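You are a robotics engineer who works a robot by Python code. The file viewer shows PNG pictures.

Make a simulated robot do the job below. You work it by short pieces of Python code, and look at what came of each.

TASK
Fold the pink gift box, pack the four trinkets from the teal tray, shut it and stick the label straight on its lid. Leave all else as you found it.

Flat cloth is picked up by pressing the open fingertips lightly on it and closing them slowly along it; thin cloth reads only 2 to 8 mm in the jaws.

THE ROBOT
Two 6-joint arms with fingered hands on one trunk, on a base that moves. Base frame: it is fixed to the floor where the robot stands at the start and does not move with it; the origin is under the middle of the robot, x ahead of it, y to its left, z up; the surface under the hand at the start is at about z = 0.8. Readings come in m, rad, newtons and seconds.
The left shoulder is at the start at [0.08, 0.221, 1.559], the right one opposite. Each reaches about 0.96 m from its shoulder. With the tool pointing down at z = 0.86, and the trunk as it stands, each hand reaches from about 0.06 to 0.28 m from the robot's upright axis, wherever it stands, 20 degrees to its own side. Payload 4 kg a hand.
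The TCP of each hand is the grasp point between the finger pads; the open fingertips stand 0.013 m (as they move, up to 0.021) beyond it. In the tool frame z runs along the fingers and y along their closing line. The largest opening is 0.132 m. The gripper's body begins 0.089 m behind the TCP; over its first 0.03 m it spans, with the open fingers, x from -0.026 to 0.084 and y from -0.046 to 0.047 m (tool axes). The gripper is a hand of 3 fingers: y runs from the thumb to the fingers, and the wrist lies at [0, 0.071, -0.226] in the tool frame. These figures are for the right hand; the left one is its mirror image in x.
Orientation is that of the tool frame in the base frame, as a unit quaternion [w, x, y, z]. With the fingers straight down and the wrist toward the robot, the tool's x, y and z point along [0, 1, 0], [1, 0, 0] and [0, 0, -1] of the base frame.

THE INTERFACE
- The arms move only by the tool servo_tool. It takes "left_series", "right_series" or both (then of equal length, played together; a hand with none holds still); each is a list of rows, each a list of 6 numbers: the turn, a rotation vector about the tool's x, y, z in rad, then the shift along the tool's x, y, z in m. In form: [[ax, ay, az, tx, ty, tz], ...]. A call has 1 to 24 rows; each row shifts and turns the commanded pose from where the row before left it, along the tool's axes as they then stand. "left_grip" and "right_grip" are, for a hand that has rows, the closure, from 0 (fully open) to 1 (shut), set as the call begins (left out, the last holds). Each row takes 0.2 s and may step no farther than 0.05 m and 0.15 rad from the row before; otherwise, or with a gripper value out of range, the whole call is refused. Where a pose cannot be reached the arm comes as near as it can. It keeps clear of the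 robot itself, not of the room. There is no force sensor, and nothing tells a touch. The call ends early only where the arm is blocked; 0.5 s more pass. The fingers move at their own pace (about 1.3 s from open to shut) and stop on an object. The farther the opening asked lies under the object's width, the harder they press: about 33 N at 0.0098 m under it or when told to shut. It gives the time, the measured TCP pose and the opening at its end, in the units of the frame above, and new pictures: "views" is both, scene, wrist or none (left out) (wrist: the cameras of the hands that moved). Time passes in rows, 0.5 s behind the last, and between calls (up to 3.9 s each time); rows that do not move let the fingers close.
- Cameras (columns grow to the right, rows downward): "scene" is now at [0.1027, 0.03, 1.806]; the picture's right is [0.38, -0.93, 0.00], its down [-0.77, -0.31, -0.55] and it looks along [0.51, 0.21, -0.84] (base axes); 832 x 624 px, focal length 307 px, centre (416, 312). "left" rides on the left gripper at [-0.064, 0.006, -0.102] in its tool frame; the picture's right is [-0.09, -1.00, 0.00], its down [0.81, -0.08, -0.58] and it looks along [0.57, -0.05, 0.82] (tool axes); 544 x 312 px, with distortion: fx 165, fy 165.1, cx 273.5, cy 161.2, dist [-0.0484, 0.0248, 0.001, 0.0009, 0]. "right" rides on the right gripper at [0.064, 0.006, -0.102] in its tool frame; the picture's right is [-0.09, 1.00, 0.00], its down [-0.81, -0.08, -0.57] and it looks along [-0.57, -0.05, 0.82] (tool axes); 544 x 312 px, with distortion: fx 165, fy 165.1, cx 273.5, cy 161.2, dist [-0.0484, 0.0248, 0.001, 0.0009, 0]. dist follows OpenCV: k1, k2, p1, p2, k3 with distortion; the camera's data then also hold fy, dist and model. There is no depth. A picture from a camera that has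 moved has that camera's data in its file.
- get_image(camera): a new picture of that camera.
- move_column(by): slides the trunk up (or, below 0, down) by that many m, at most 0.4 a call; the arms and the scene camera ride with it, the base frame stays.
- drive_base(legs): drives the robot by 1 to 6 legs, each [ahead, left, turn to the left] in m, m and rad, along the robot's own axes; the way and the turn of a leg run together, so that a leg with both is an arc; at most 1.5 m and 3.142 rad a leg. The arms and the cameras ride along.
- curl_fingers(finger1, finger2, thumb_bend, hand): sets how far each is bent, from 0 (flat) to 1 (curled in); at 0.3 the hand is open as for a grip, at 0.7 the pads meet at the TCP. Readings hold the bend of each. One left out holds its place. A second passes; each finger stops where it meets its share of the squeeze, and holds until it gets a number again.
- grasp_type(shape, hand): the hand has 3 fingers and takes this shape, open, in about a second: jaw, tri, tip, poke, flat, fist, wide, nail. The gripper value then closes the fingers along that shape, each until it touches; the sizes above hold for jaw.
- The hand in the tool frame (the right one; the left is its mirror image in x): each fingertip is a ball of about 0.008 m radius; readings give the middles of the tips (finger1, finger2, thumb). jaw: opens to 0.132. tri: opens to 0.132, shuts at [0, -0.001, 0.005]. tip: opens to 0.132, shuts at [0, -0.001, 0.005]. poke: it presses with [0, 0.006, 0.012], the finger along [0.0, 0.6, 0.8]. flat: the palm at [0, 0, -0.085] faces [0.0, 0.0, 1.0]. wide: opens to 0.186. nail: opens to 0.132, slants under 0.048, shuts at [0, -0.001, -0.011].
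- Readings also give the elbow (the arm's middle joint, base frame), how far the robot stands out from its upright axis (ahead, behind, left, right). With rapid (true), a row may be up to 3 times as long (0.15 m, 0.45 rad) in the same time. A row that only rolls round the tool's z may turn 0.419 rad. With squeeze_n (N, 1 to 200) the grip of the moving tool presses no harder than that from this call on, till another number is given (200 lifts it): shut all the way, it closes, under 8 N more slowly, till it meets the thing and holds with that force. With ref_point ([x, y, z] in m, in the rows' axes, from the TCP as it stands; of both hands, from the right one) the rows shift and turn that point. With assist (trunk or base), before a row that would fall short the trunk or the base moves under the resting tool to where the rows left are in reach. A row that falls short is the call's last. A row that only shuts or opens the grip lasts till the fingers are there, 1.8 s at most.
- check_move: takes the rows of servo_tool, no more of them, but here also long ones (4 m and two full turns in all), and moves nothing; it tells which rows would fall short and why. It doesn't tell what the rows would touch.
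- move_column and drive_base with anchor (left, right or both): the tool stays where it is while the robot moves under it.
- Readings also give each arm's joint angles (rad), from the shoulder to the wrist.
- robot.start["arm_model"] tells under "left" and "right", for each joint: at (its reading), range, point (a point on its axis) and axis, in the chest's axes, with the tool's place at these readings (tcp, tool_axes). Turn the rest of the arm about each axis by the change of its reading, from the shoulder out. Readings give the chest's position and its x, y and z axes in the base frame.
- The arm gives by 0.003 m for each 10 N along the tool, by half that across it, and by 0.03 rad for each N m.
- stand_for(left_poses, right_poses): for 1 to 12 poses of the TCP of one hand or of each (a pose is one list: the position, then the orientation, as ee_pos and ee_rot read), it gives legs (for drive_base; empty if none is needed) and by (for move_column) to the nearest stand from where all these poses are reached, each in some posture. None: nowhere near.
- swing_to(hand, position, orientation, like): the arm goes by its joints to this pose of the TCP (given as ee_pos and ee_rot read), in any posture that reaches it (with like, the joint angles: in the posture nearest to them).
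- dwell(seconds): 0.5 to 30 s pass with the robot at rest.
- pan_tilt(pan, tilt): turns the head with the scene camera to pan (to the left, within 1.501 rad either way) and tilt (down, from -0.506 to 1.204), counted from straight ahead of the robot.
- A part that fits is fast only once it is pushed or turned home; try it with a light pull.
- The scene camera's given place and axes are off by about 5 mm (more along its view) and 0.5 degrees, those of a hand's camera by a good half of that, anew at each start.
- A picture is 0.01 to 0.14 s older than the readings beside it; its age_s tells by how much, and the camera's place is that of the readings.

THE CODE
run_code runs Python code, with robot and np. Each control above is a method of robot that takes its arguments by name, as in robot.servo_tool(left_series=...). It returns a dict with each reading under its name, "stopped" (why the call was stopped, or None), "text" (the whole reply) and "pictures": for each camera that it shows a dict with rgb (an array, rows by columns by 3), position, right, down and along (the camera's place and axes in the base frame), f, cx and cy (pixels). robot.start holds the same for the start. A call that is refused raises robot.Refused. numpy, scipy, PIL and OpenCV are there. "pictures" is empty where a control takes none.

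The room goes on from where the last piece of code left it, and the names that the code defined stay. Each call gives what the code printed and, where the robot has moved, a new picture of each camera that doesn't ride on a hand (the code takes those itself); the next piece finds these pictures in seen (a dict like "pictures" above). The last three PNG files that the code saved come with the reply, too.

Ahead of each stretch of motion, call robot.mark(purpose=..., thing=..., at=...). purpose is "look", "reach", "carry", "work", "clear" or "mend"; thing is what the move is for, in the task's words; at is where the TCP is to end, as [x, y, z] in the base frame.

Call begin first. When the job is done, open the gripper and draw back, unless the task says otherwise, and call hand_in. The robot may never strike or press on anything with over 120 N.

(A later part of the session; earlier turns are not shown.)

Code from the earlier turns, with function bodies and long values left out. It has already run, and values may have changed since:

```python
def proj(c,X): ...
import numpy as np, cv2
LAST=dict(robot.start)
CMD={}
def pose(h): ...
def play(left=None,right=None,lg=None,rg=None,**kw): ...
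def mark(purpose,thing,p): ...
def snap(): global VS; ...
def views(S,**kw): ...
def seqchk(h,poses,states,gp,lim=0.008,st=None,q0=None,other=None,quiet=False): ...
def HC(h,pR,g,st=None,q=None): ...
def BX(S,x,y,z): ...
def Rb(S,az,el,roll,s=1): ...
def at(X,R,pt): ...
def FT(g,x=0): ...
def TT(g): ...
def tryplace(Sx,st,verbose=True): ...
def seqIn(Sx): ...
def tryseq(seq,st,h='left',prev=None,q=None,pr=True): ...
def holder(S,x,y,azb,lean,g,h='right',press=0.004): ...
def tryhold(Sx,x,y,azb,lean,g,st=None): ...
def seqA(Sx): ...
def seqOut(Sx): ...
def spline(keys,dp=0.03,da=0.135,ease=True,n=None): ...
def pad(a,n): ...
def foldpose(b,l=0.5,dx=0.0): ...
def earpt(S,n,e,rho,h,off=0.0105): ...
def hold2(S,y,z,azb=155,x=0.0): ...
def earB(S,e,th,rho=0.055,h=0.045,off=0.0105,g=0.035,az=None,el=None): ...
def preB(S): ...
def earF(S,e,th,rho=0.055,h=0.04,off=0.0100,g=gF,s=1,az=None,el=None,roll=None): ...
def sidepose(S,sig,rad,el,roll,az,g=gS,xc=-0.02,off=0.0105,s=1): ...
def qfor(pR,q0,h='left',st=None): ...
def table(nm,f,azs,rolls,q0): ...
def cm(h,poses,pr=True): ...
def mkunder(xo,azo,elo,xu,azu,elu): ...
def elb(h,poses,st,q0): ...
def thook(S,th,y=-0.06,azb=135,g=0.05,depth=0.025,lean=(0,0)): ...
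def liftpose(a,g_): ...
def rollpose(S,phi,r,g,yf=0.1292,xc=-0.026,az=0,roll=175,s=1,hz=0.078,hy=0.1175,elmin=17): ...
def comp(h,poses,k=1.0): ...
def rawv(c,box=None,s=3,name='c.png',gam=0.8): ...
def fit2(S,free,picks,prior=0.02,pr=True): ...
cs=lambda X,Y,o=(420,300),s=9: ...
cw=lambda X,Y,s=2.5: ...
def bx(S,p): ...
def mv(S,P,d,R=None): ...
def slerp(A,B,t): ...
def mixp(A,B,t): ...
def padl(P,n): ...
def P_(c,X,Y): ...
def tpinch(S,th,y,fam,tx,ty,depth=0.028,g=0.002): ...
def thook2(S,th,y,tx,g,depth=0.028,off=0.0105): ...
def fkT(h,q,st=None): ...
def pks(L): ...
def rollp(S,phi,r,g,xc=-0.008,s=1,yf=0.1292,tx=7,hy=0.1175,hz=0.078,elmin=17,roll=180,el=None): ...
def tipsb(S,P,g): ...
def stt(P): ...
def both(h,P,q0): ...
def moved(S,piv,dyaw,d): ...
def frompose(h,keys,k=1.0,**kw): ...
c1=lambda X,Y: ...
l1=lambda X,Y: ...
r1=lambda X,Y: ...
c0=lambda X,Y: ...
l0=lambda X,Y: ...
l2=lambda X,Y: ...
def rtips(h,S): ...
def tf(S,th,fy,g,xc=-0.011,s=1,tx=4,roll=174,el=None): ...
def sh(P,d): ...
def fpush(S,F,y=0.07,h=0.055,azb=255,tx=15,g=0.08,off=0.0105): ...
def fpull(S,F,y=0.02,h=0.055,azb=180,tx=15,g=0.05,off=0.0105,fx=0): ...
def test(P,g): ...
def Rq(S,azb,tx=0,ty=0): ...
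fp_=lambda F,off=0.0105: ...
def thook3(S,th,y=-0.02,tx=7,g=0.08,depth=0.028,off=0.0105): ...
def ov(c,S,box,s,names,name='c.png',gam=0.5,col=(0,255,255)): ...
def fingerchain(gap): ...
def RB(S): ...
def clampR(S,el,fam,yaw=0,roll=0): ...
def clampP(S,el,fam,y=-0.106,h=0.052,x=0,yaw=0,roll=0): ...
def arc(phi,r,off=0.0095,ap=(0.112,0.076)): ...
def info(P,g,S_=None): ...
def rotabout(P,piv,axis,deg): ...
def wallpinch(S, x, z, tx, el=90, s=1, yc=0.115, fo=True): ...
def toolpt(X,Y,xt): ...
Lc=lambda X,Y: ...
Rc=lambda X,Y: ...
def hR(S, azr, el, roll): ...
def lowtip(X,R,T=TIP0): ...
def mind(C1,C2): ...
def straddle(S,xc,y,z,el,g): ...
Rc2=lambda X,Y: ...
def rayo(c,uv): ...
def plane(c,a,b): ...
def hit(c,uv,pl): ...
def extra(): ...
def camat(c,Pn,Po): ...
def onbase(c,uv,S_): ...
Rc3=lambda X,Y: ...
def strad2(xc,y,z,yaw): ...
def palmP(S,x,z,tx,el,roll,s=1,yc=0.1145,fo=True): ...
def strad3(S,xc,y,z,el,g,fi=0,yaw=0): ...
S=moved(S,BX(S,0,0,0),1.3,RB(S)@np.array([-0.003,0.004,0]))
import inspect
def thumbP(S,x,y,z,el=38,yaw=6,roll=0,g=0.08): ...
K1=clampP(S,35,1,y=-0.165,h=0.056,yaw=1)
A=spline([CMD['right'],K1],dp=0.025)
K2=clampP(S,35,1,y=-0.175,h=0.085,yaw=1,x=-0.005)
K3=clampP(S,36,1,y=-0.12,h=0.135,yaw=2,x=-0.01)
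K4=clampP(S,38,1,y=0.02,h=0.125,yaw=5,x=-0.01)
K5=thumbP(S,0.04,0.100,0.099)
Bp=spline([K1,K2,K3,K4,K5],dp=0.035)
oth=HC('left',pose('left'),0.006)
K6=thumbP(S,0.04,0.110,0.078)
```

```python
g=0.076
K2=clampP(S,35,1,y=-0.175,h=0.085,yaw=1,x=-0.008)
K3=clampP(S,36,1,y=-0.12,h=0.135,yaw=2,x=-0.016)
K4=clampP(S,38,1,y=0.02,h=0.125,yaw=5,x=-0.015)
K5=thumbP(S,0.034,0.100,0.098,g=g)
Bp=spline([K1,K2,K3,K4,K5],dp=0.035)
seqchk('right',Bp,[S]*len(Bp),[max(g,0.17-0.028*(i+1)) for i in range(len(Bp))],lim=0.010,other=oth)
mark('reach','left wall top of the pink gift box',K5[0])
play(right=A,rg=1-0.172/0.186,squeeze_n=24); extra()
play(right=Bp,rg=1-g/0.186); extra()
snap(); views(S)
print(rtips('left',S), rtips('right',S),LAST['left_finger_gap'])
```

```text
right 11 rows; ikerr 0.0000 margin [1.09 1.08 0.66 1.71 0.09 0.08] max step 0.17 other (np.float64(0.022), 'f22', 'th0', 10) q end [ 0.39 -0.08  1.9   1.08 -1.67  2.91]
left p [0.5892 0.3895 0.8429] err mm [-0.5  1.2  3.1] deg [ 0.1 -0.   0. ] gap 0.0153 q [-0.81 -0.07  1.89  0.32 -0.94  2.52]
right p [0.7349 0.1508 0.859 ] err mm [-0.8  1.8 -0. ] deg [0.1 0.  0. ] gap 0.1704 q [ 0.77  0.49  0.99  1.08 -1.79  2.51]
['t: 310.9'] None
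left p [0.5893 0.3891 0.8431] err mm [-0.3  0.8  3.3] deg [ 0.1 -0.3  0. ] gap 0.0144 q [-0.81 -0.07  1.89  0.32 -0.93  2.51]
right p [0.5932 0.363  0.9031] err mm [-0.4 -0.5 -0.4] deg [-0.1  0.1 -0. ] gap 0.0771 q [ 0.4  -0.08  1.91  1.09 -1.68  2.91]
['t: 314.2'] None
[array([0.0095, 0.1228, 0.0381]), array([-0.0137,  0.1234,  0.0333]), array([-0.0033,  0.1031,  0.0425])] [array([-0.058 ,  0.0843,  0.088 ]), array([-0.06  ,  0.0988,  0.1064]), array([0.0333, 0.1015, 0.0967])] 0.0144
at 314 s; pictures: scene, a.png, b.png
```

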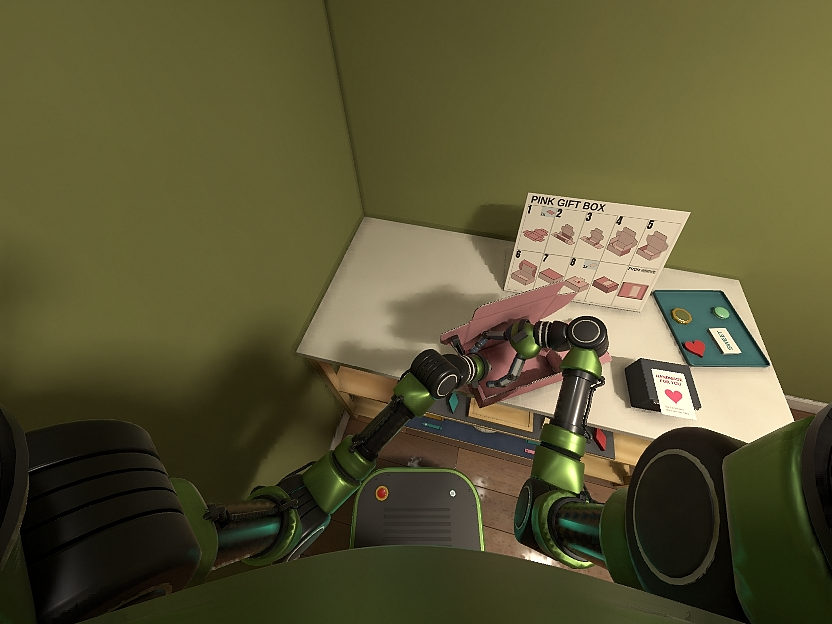

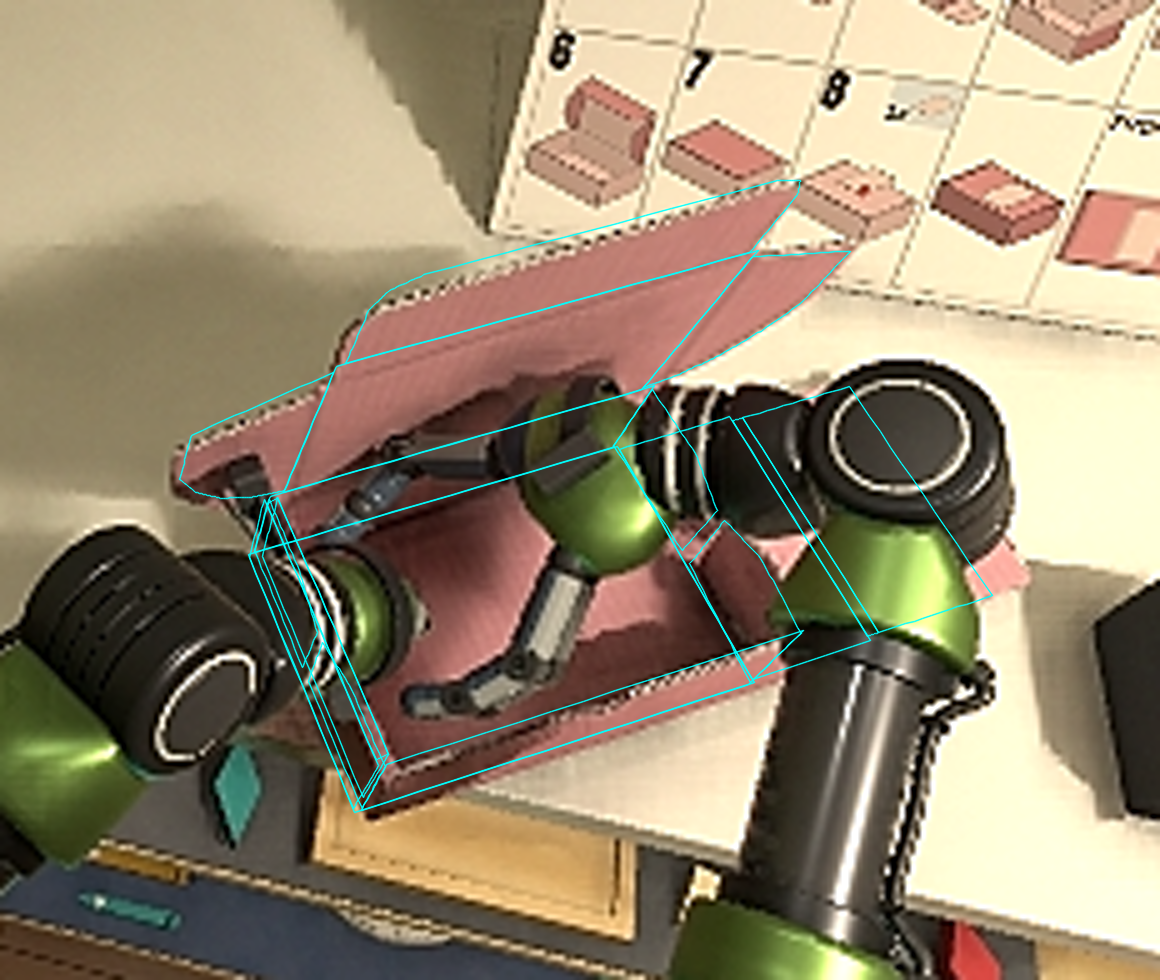

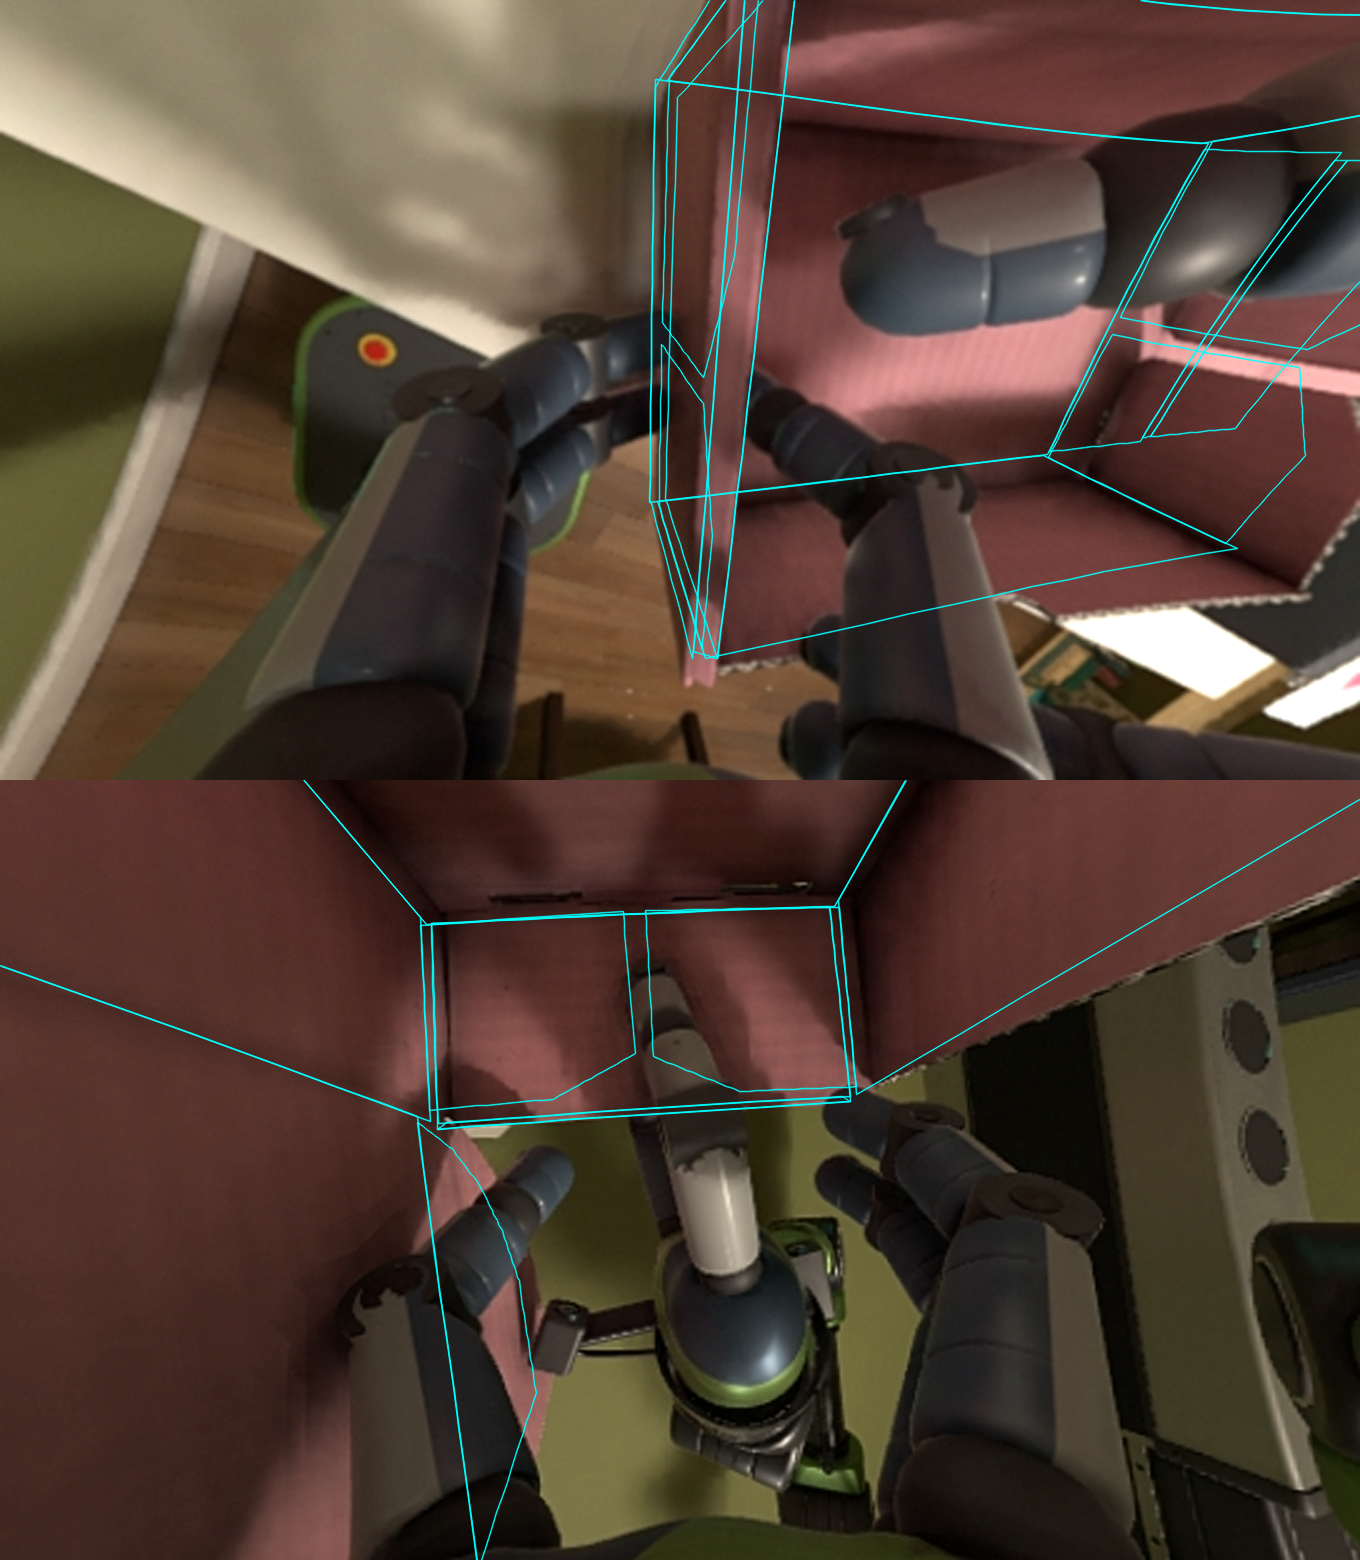

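```python
rawv('right',(160,25,360,165),7,'c.png',0.6)
rawv('left',(250,0,400,290),5,'d.png',0.7)
```

```text
at 314 s; pictures: c.png, d.png
```

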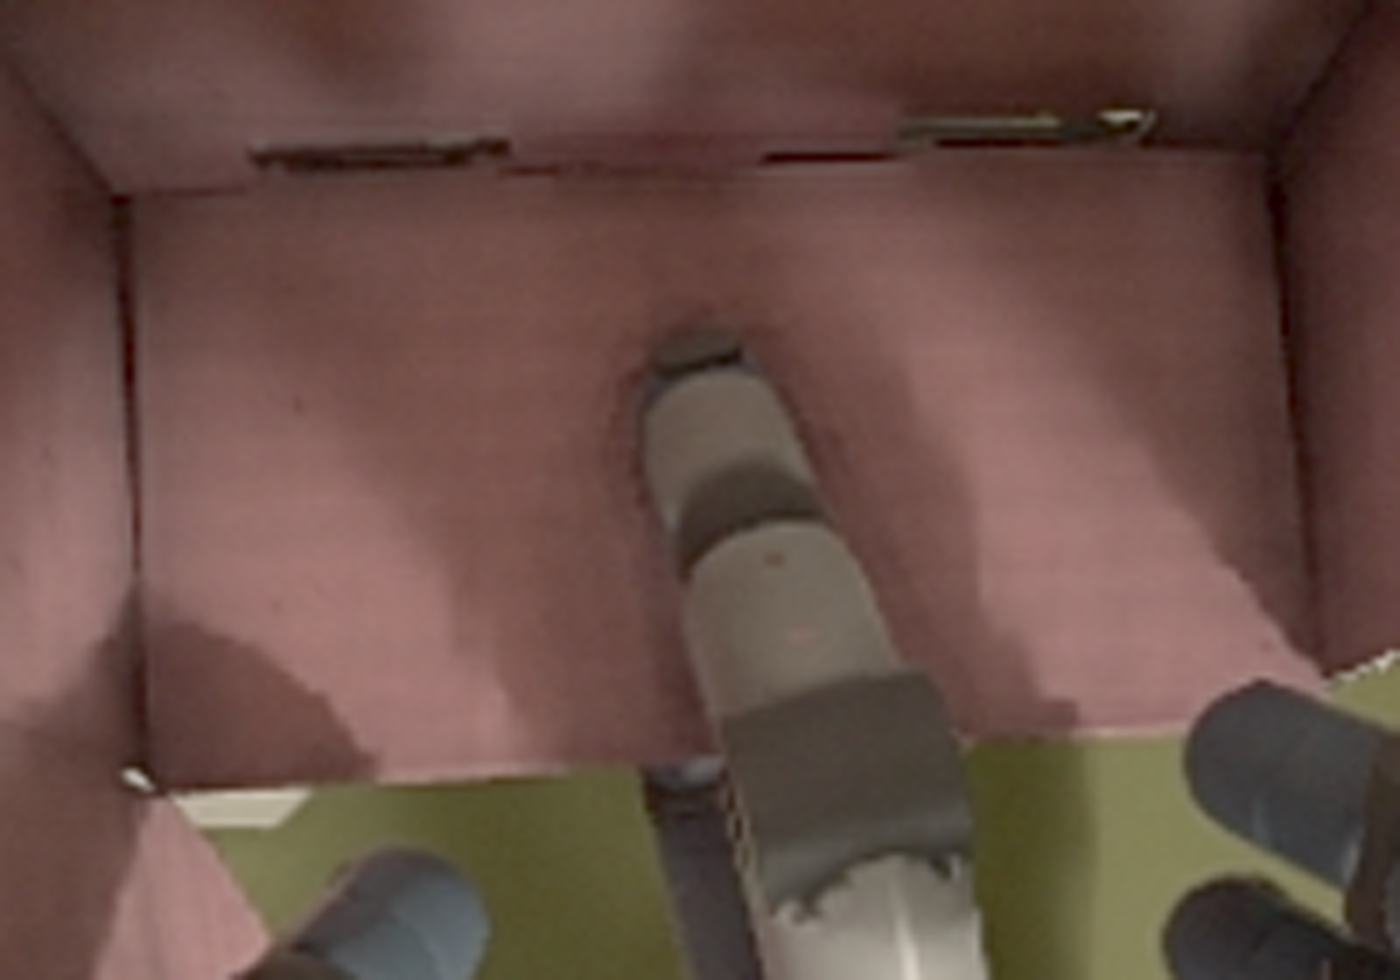

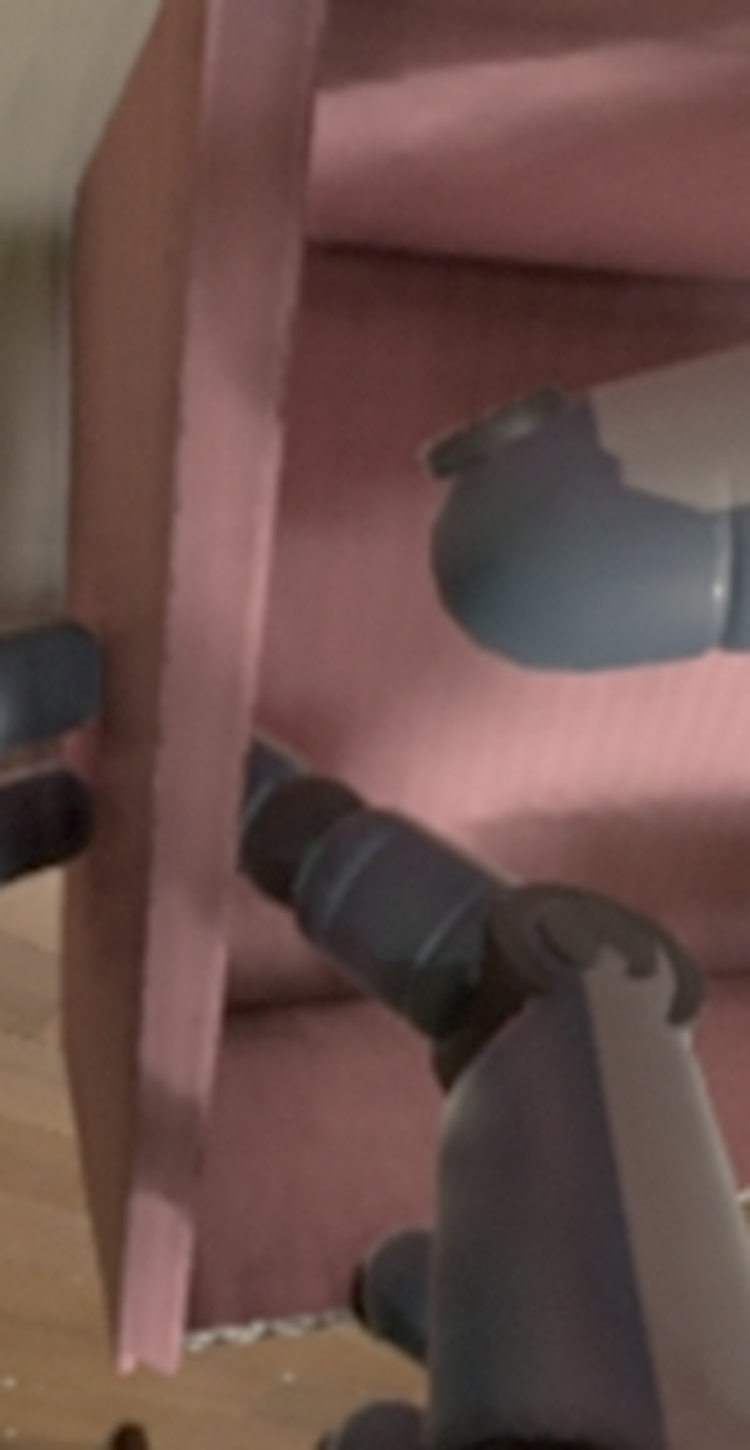

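```python
cr=lambda X,Y:(160+(X+0.5)/7-0.5,25+(Y+0.5)/7-0.5)
cl=lambda X,Y:(250+(X+0.5)/5-0.5,(Y+0.5)/5-0.5)
pl=plane(VS['right'],cr(200,791),cr(1170,730))
for X,Y in [(318,80),(283,420),(258,700),(222,950),(182,1370)]:
    print('inner',np.round(bx(S,hit(VS['left'],cl(X,Y),pl)),4))
for X,Y in [(203,80),(180,420),(165,700),(147,950),(118,1370)]:
    print('outer on same plane',np.round(bx(S,hit(VS['left'],cl(X,Y),pl)),4))
print('cams',bx(S,VS['left']['position']),bx(S,VS['right']['position']))
for n,X,Y in [('slot',250,157),('slot',510,145),('slot',900,130),('slot',1150,118),('ILbot',200,192),('ILbot',700,175),('ILbot',1200,150),('tab',380,172),('tab',1000,148)]:
    o,d=rayo(VS['right'],cr(X,Y)); ob=bx(S,o); db=RB(S).T@d
    print(n,'on z=0',np.round(ob+db*(0-ob[2])/db[2],4),' on y=.110',np.round(ob+db*(0.110-ob[1])/db[1],4))
```

```text
inner [0.0637 0.1132 0.0778]
inner [0.0411 0.113  0.0779]
inner [0.017  0.1125 0.0781]
inner [-0.0109  0.1132  0.078 ]
inner [-0.0844  0.1121  0.0786]
outer on same plane [0.0633 0.1213 0.0759]
outer on same plane [0.0407 0.1213 0.076 ]
outer on same plane [0.0167 0.121  0.0761]
outer on same plane [-0.0112  0.1211  0.0762]
outer on same plane [-0.0847  0.1212  0.0764]
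cams [0.0392 0.1438 0.1473] [-0.0035 -0.0285  0.1113]
slot on z=0 [0.0496 0.1079 0.    ]  on y=.110 [ 0.0504  0.11   -0.0017]
slot on z=0 [0.0176 0.1079 0.    ]  on y=.110 [ 0.0179  0.11   -0.0017]
slot on z=0 [-0.0315  0.108   0.    ]  on y=.110 [-0.0319  0.11   -0.0017]
slot on z=0 [-0.0637  0.1072  0.    ]  on y=.110 [-0.0649  0.11   -0.0023]
ILbot on z=0 [0.0582 0.1133 0.    ]  on y=.110 [0.0567 0.11   0.0026]
ILbot on z=0 [-0.0059  0.1145 -0.    ]  on y=.110 [-0.0058  0.11    0.0035]
ILbot on z=0 [-0.0726  0.113   0.    ]  on y=.110 [-0.0711  0.11    0.0024]
tab on z=0 [0.0347 0.1114 0.    ]  on y=.110 [0.0343 0.11   0.0011]
tab on z=0 [-0.0452  0.1116  0.    ]  on y=.110 [-0.0447  0.11    0.0013]
at 314 s; pictures: none, as the robot has not moved
```

```python
p,R=pose('right'); X=p+R@np.array(LAST['right_fingertips'][2]); uv=proj(VS['left'],X); print('thumb in d.png',(uv[0]-250+0.5)*5,(uv[1]+0.5)*5)
P1=thumbP(S,0.033,0.1115,0.094,g=g); P2=thumbP(S,0.033,0.112,0.088,g=g); P3=thumbP(S,0.033,0.112,0.084,g=g); P4=thumbP(S,0.033,0.112,0.080,g=g)
mark('work','left wall top of the pink gift box',P4[0])
play(right=[thumbP(S,0.0335,0.107,0.097,g=g),P1,P2,P3,P4]); extra()
snap(); views(S)
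print(rtips('left',S), rtips('right',S),LAST['left_finger_gap'])
rawv('right',(160,25,360,185),7,'c.png',0.6)
```

```text
thumb in d.png 531.7437118557649 552.270345643522
left p [0.5883 0.3884 0.8426] err mm [-1.4  0.1  2.8] deg [ 0.1 -0.4  0.1] gap 0.0146 q [-0.81 -0.06  1.89  0.32 -0.93  2.51]
right p [0.5869 0.373  0.8918] err mm [ 0.4 -0.2  6.3] deg [ 0.9 -0.7  0.2] gap 0.0763 q [ 0.38 -0.11  1.89  1.1  -1.63  2.87]
['t: 315.6'] None
[array([0.0083, 0.1227, 0.0376]), array([-0.0149,  0.1233,  0.0328]), array([-0.0047,  0.1032,  0.0407])] [array([-0.058 ,  0.0961,  0.0756]), array([-0.0604,  0.1104,  0.0941]), array([0.0336, 0.1122, 0.0869])] 0.0146
at 316 s; pictures: scene, a.png, b.png, c.png
```

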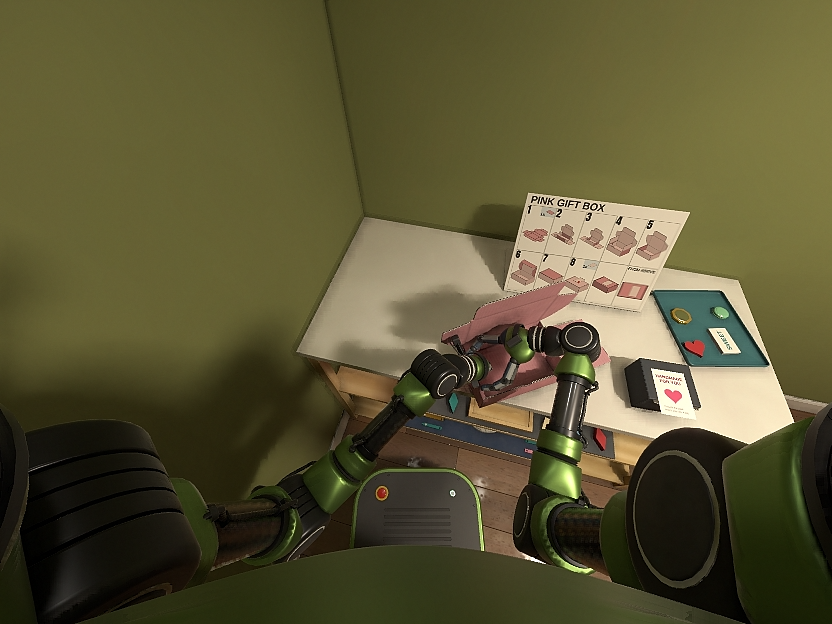

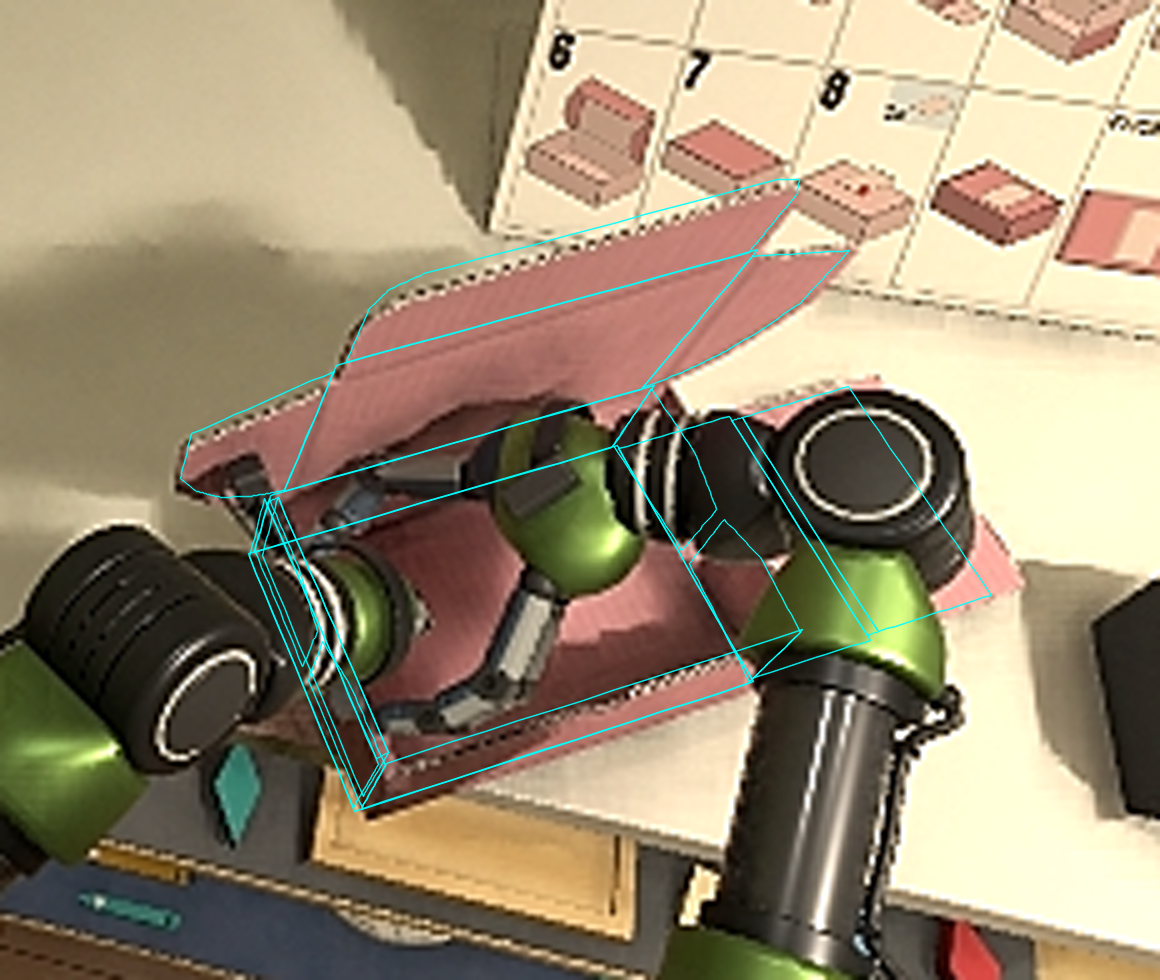

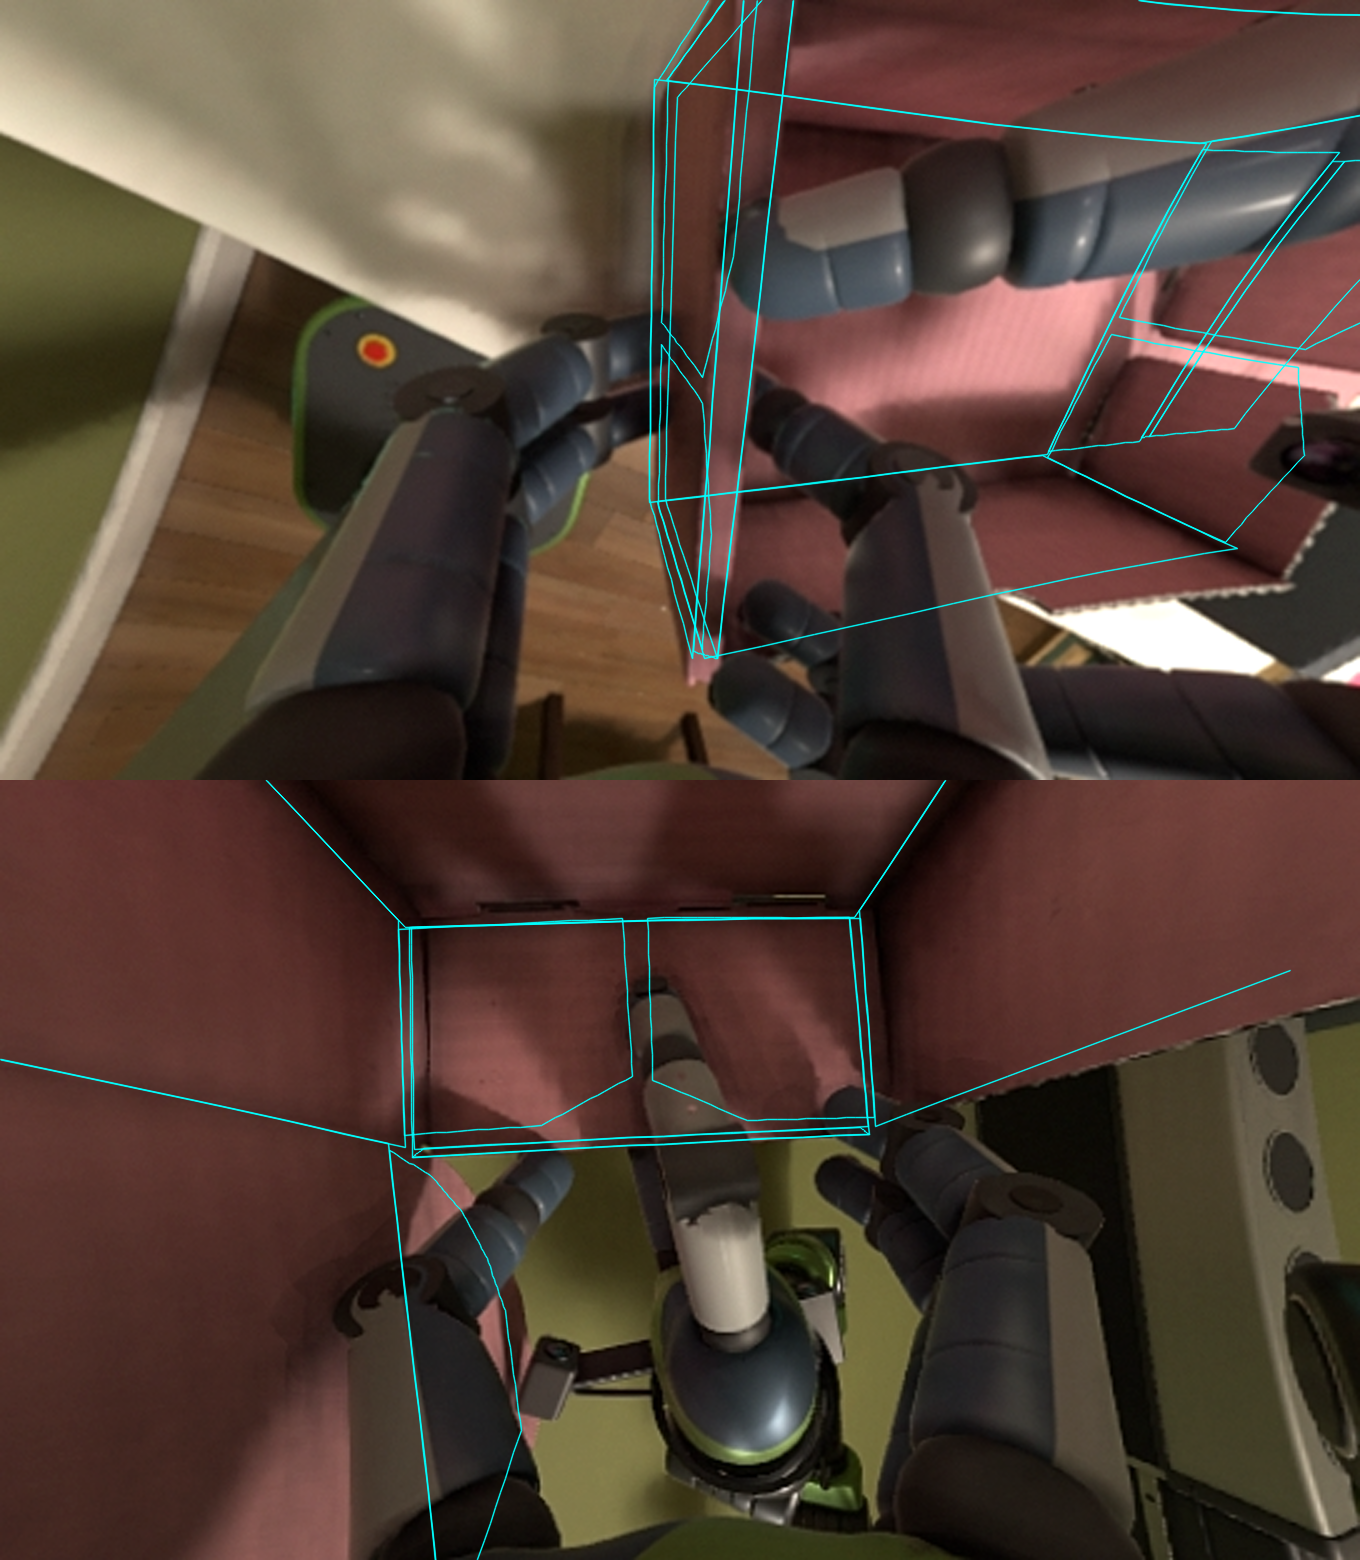

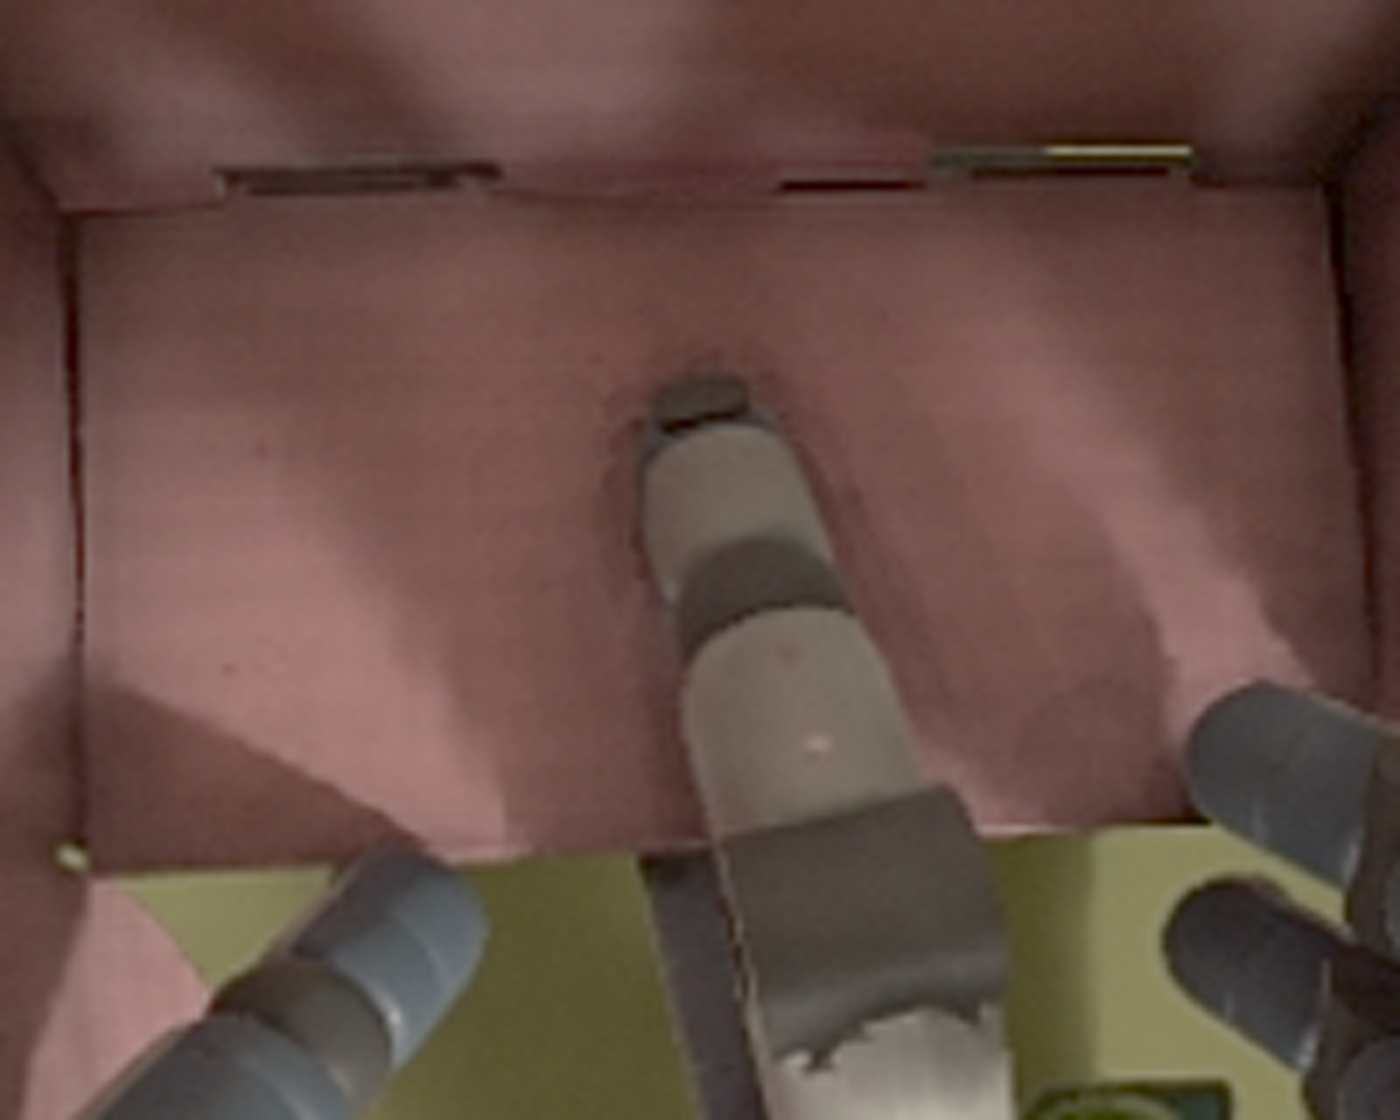

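```python
Q=[thumbP(S,0.033,0.1115,0.079,g=g),thumbP(S,0.033,0.111,0.078,g=g),thumbP(S,0.033,0.1105,0.077,g=g),thumbP(S,0.033,0.110,0.0765,g=g)]
L0=CMD['left']
play(left=[L0]*4,right=Q,lg=1.0,squeeze_n=6); extra()
snap(); views(S)
print(rtips('left',S), rtips('right',S),LAST['left_finger_gap'])
rawv('right',(160,25,360,185),7,'c.png',0.6)
```

```text
left p [0.588  0.3881 0.843 ] err mm [-1.7 -0.2  3.2] deg [ 0.  -0.4 -0.1] gap 0.0136 q [-0.81 -0.06  1.89  0.32 -0.93  2.51]
right p [0.5868 0.371  0.8888] err mm [-0.8 -0.5  6.8] deg [ 1.4 -1.5  0.1] gap 0.0756 q [ 0.39 -0.11  1.88  1.11 -1.63  2.85]
['t: 316.7'] None
[array([0.0078, 0.1225, 0.038 ]), array([-0.0149,  0.1228,  0.0323]), array([-0.0042,  0.1002,  0.0411])] [array([-0.0589,  0.0946,  0.0719]), array([-0.0616,  0.1089,  0.0903]), array([0.0325, 0.1104, 0.0846])] 0.0136
at 317 s; pictures: scene, a.png, b.png, c.png
```

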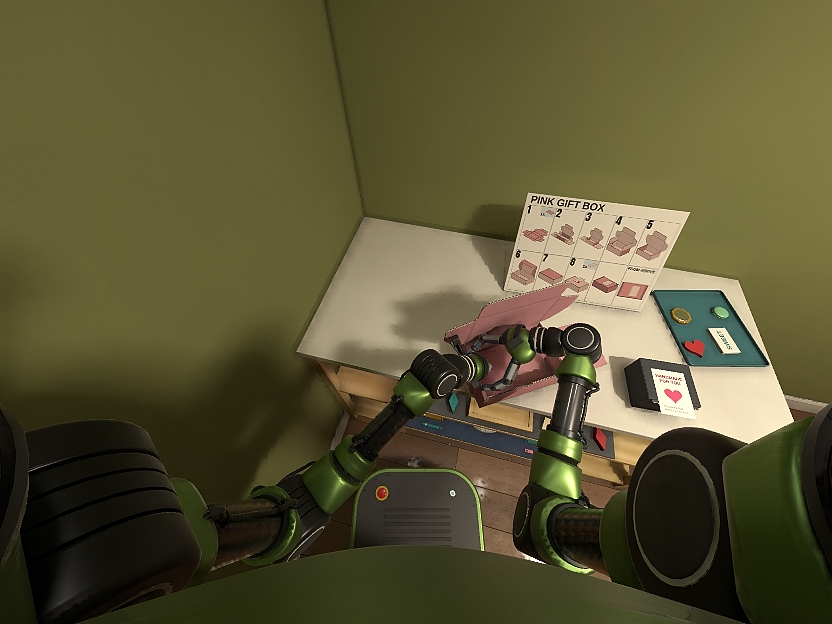

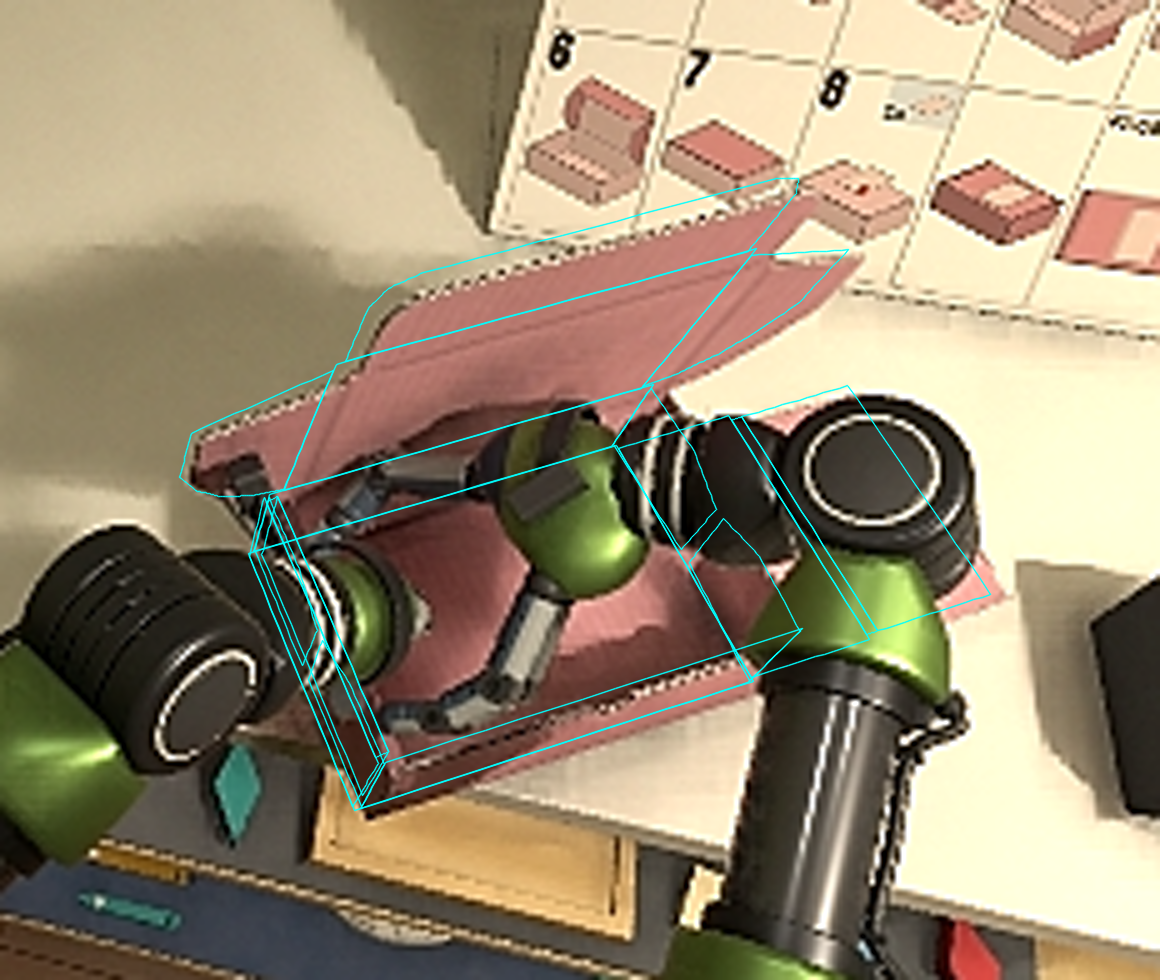

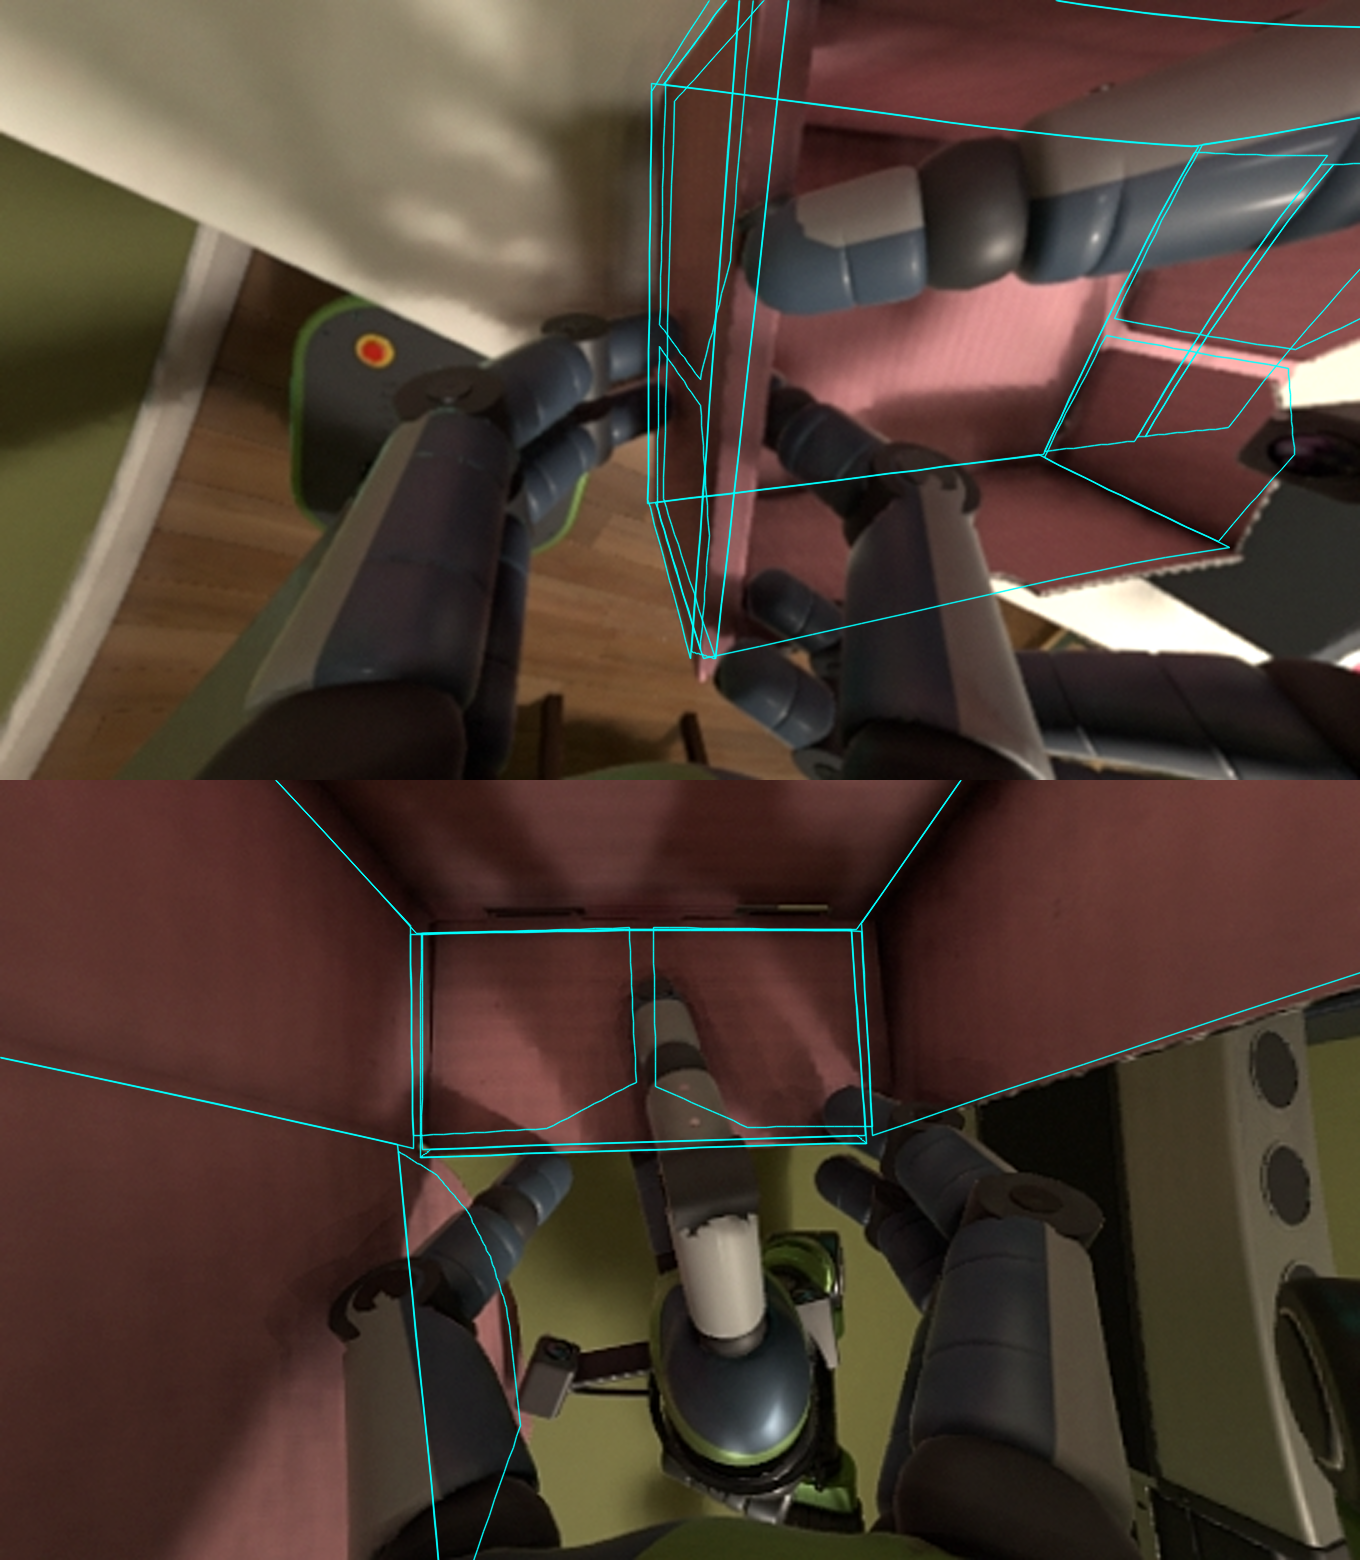

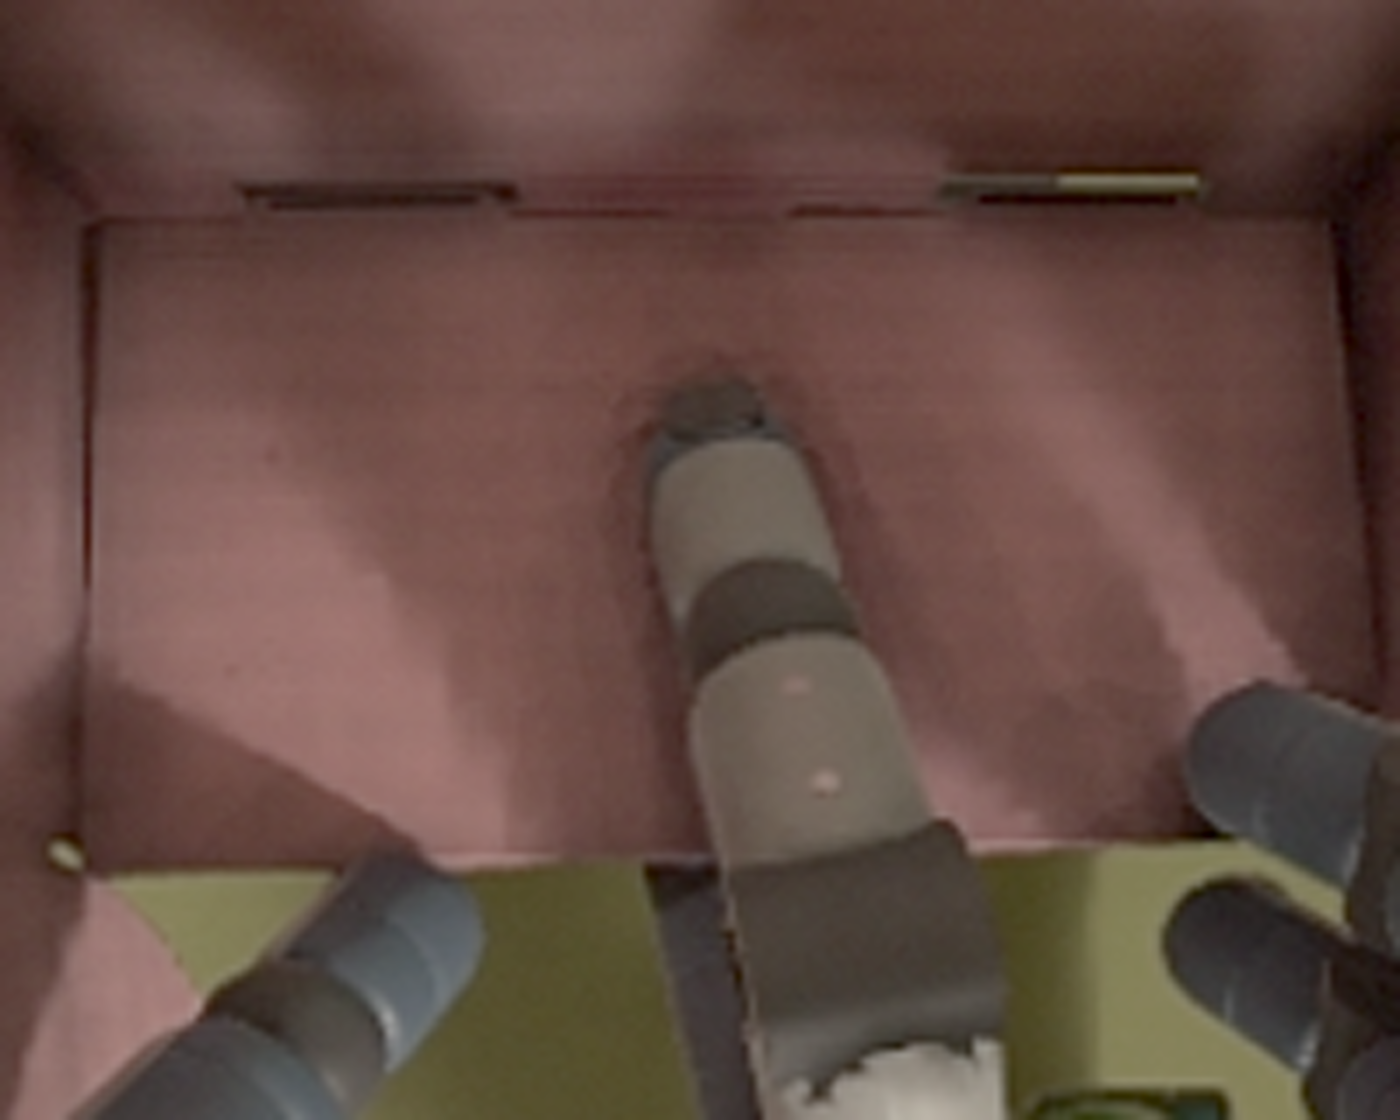

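```python
rawv('right',(185,44,245,64),22,'c.png',0.5)
rawv('right',(280,44,340,64),22,'d.png',0.5)
rawv('left',(265,0,345,290),5,'e.png',0.7)
```

```text
at 317 s; pictures: c.png, d.png, e.png
```

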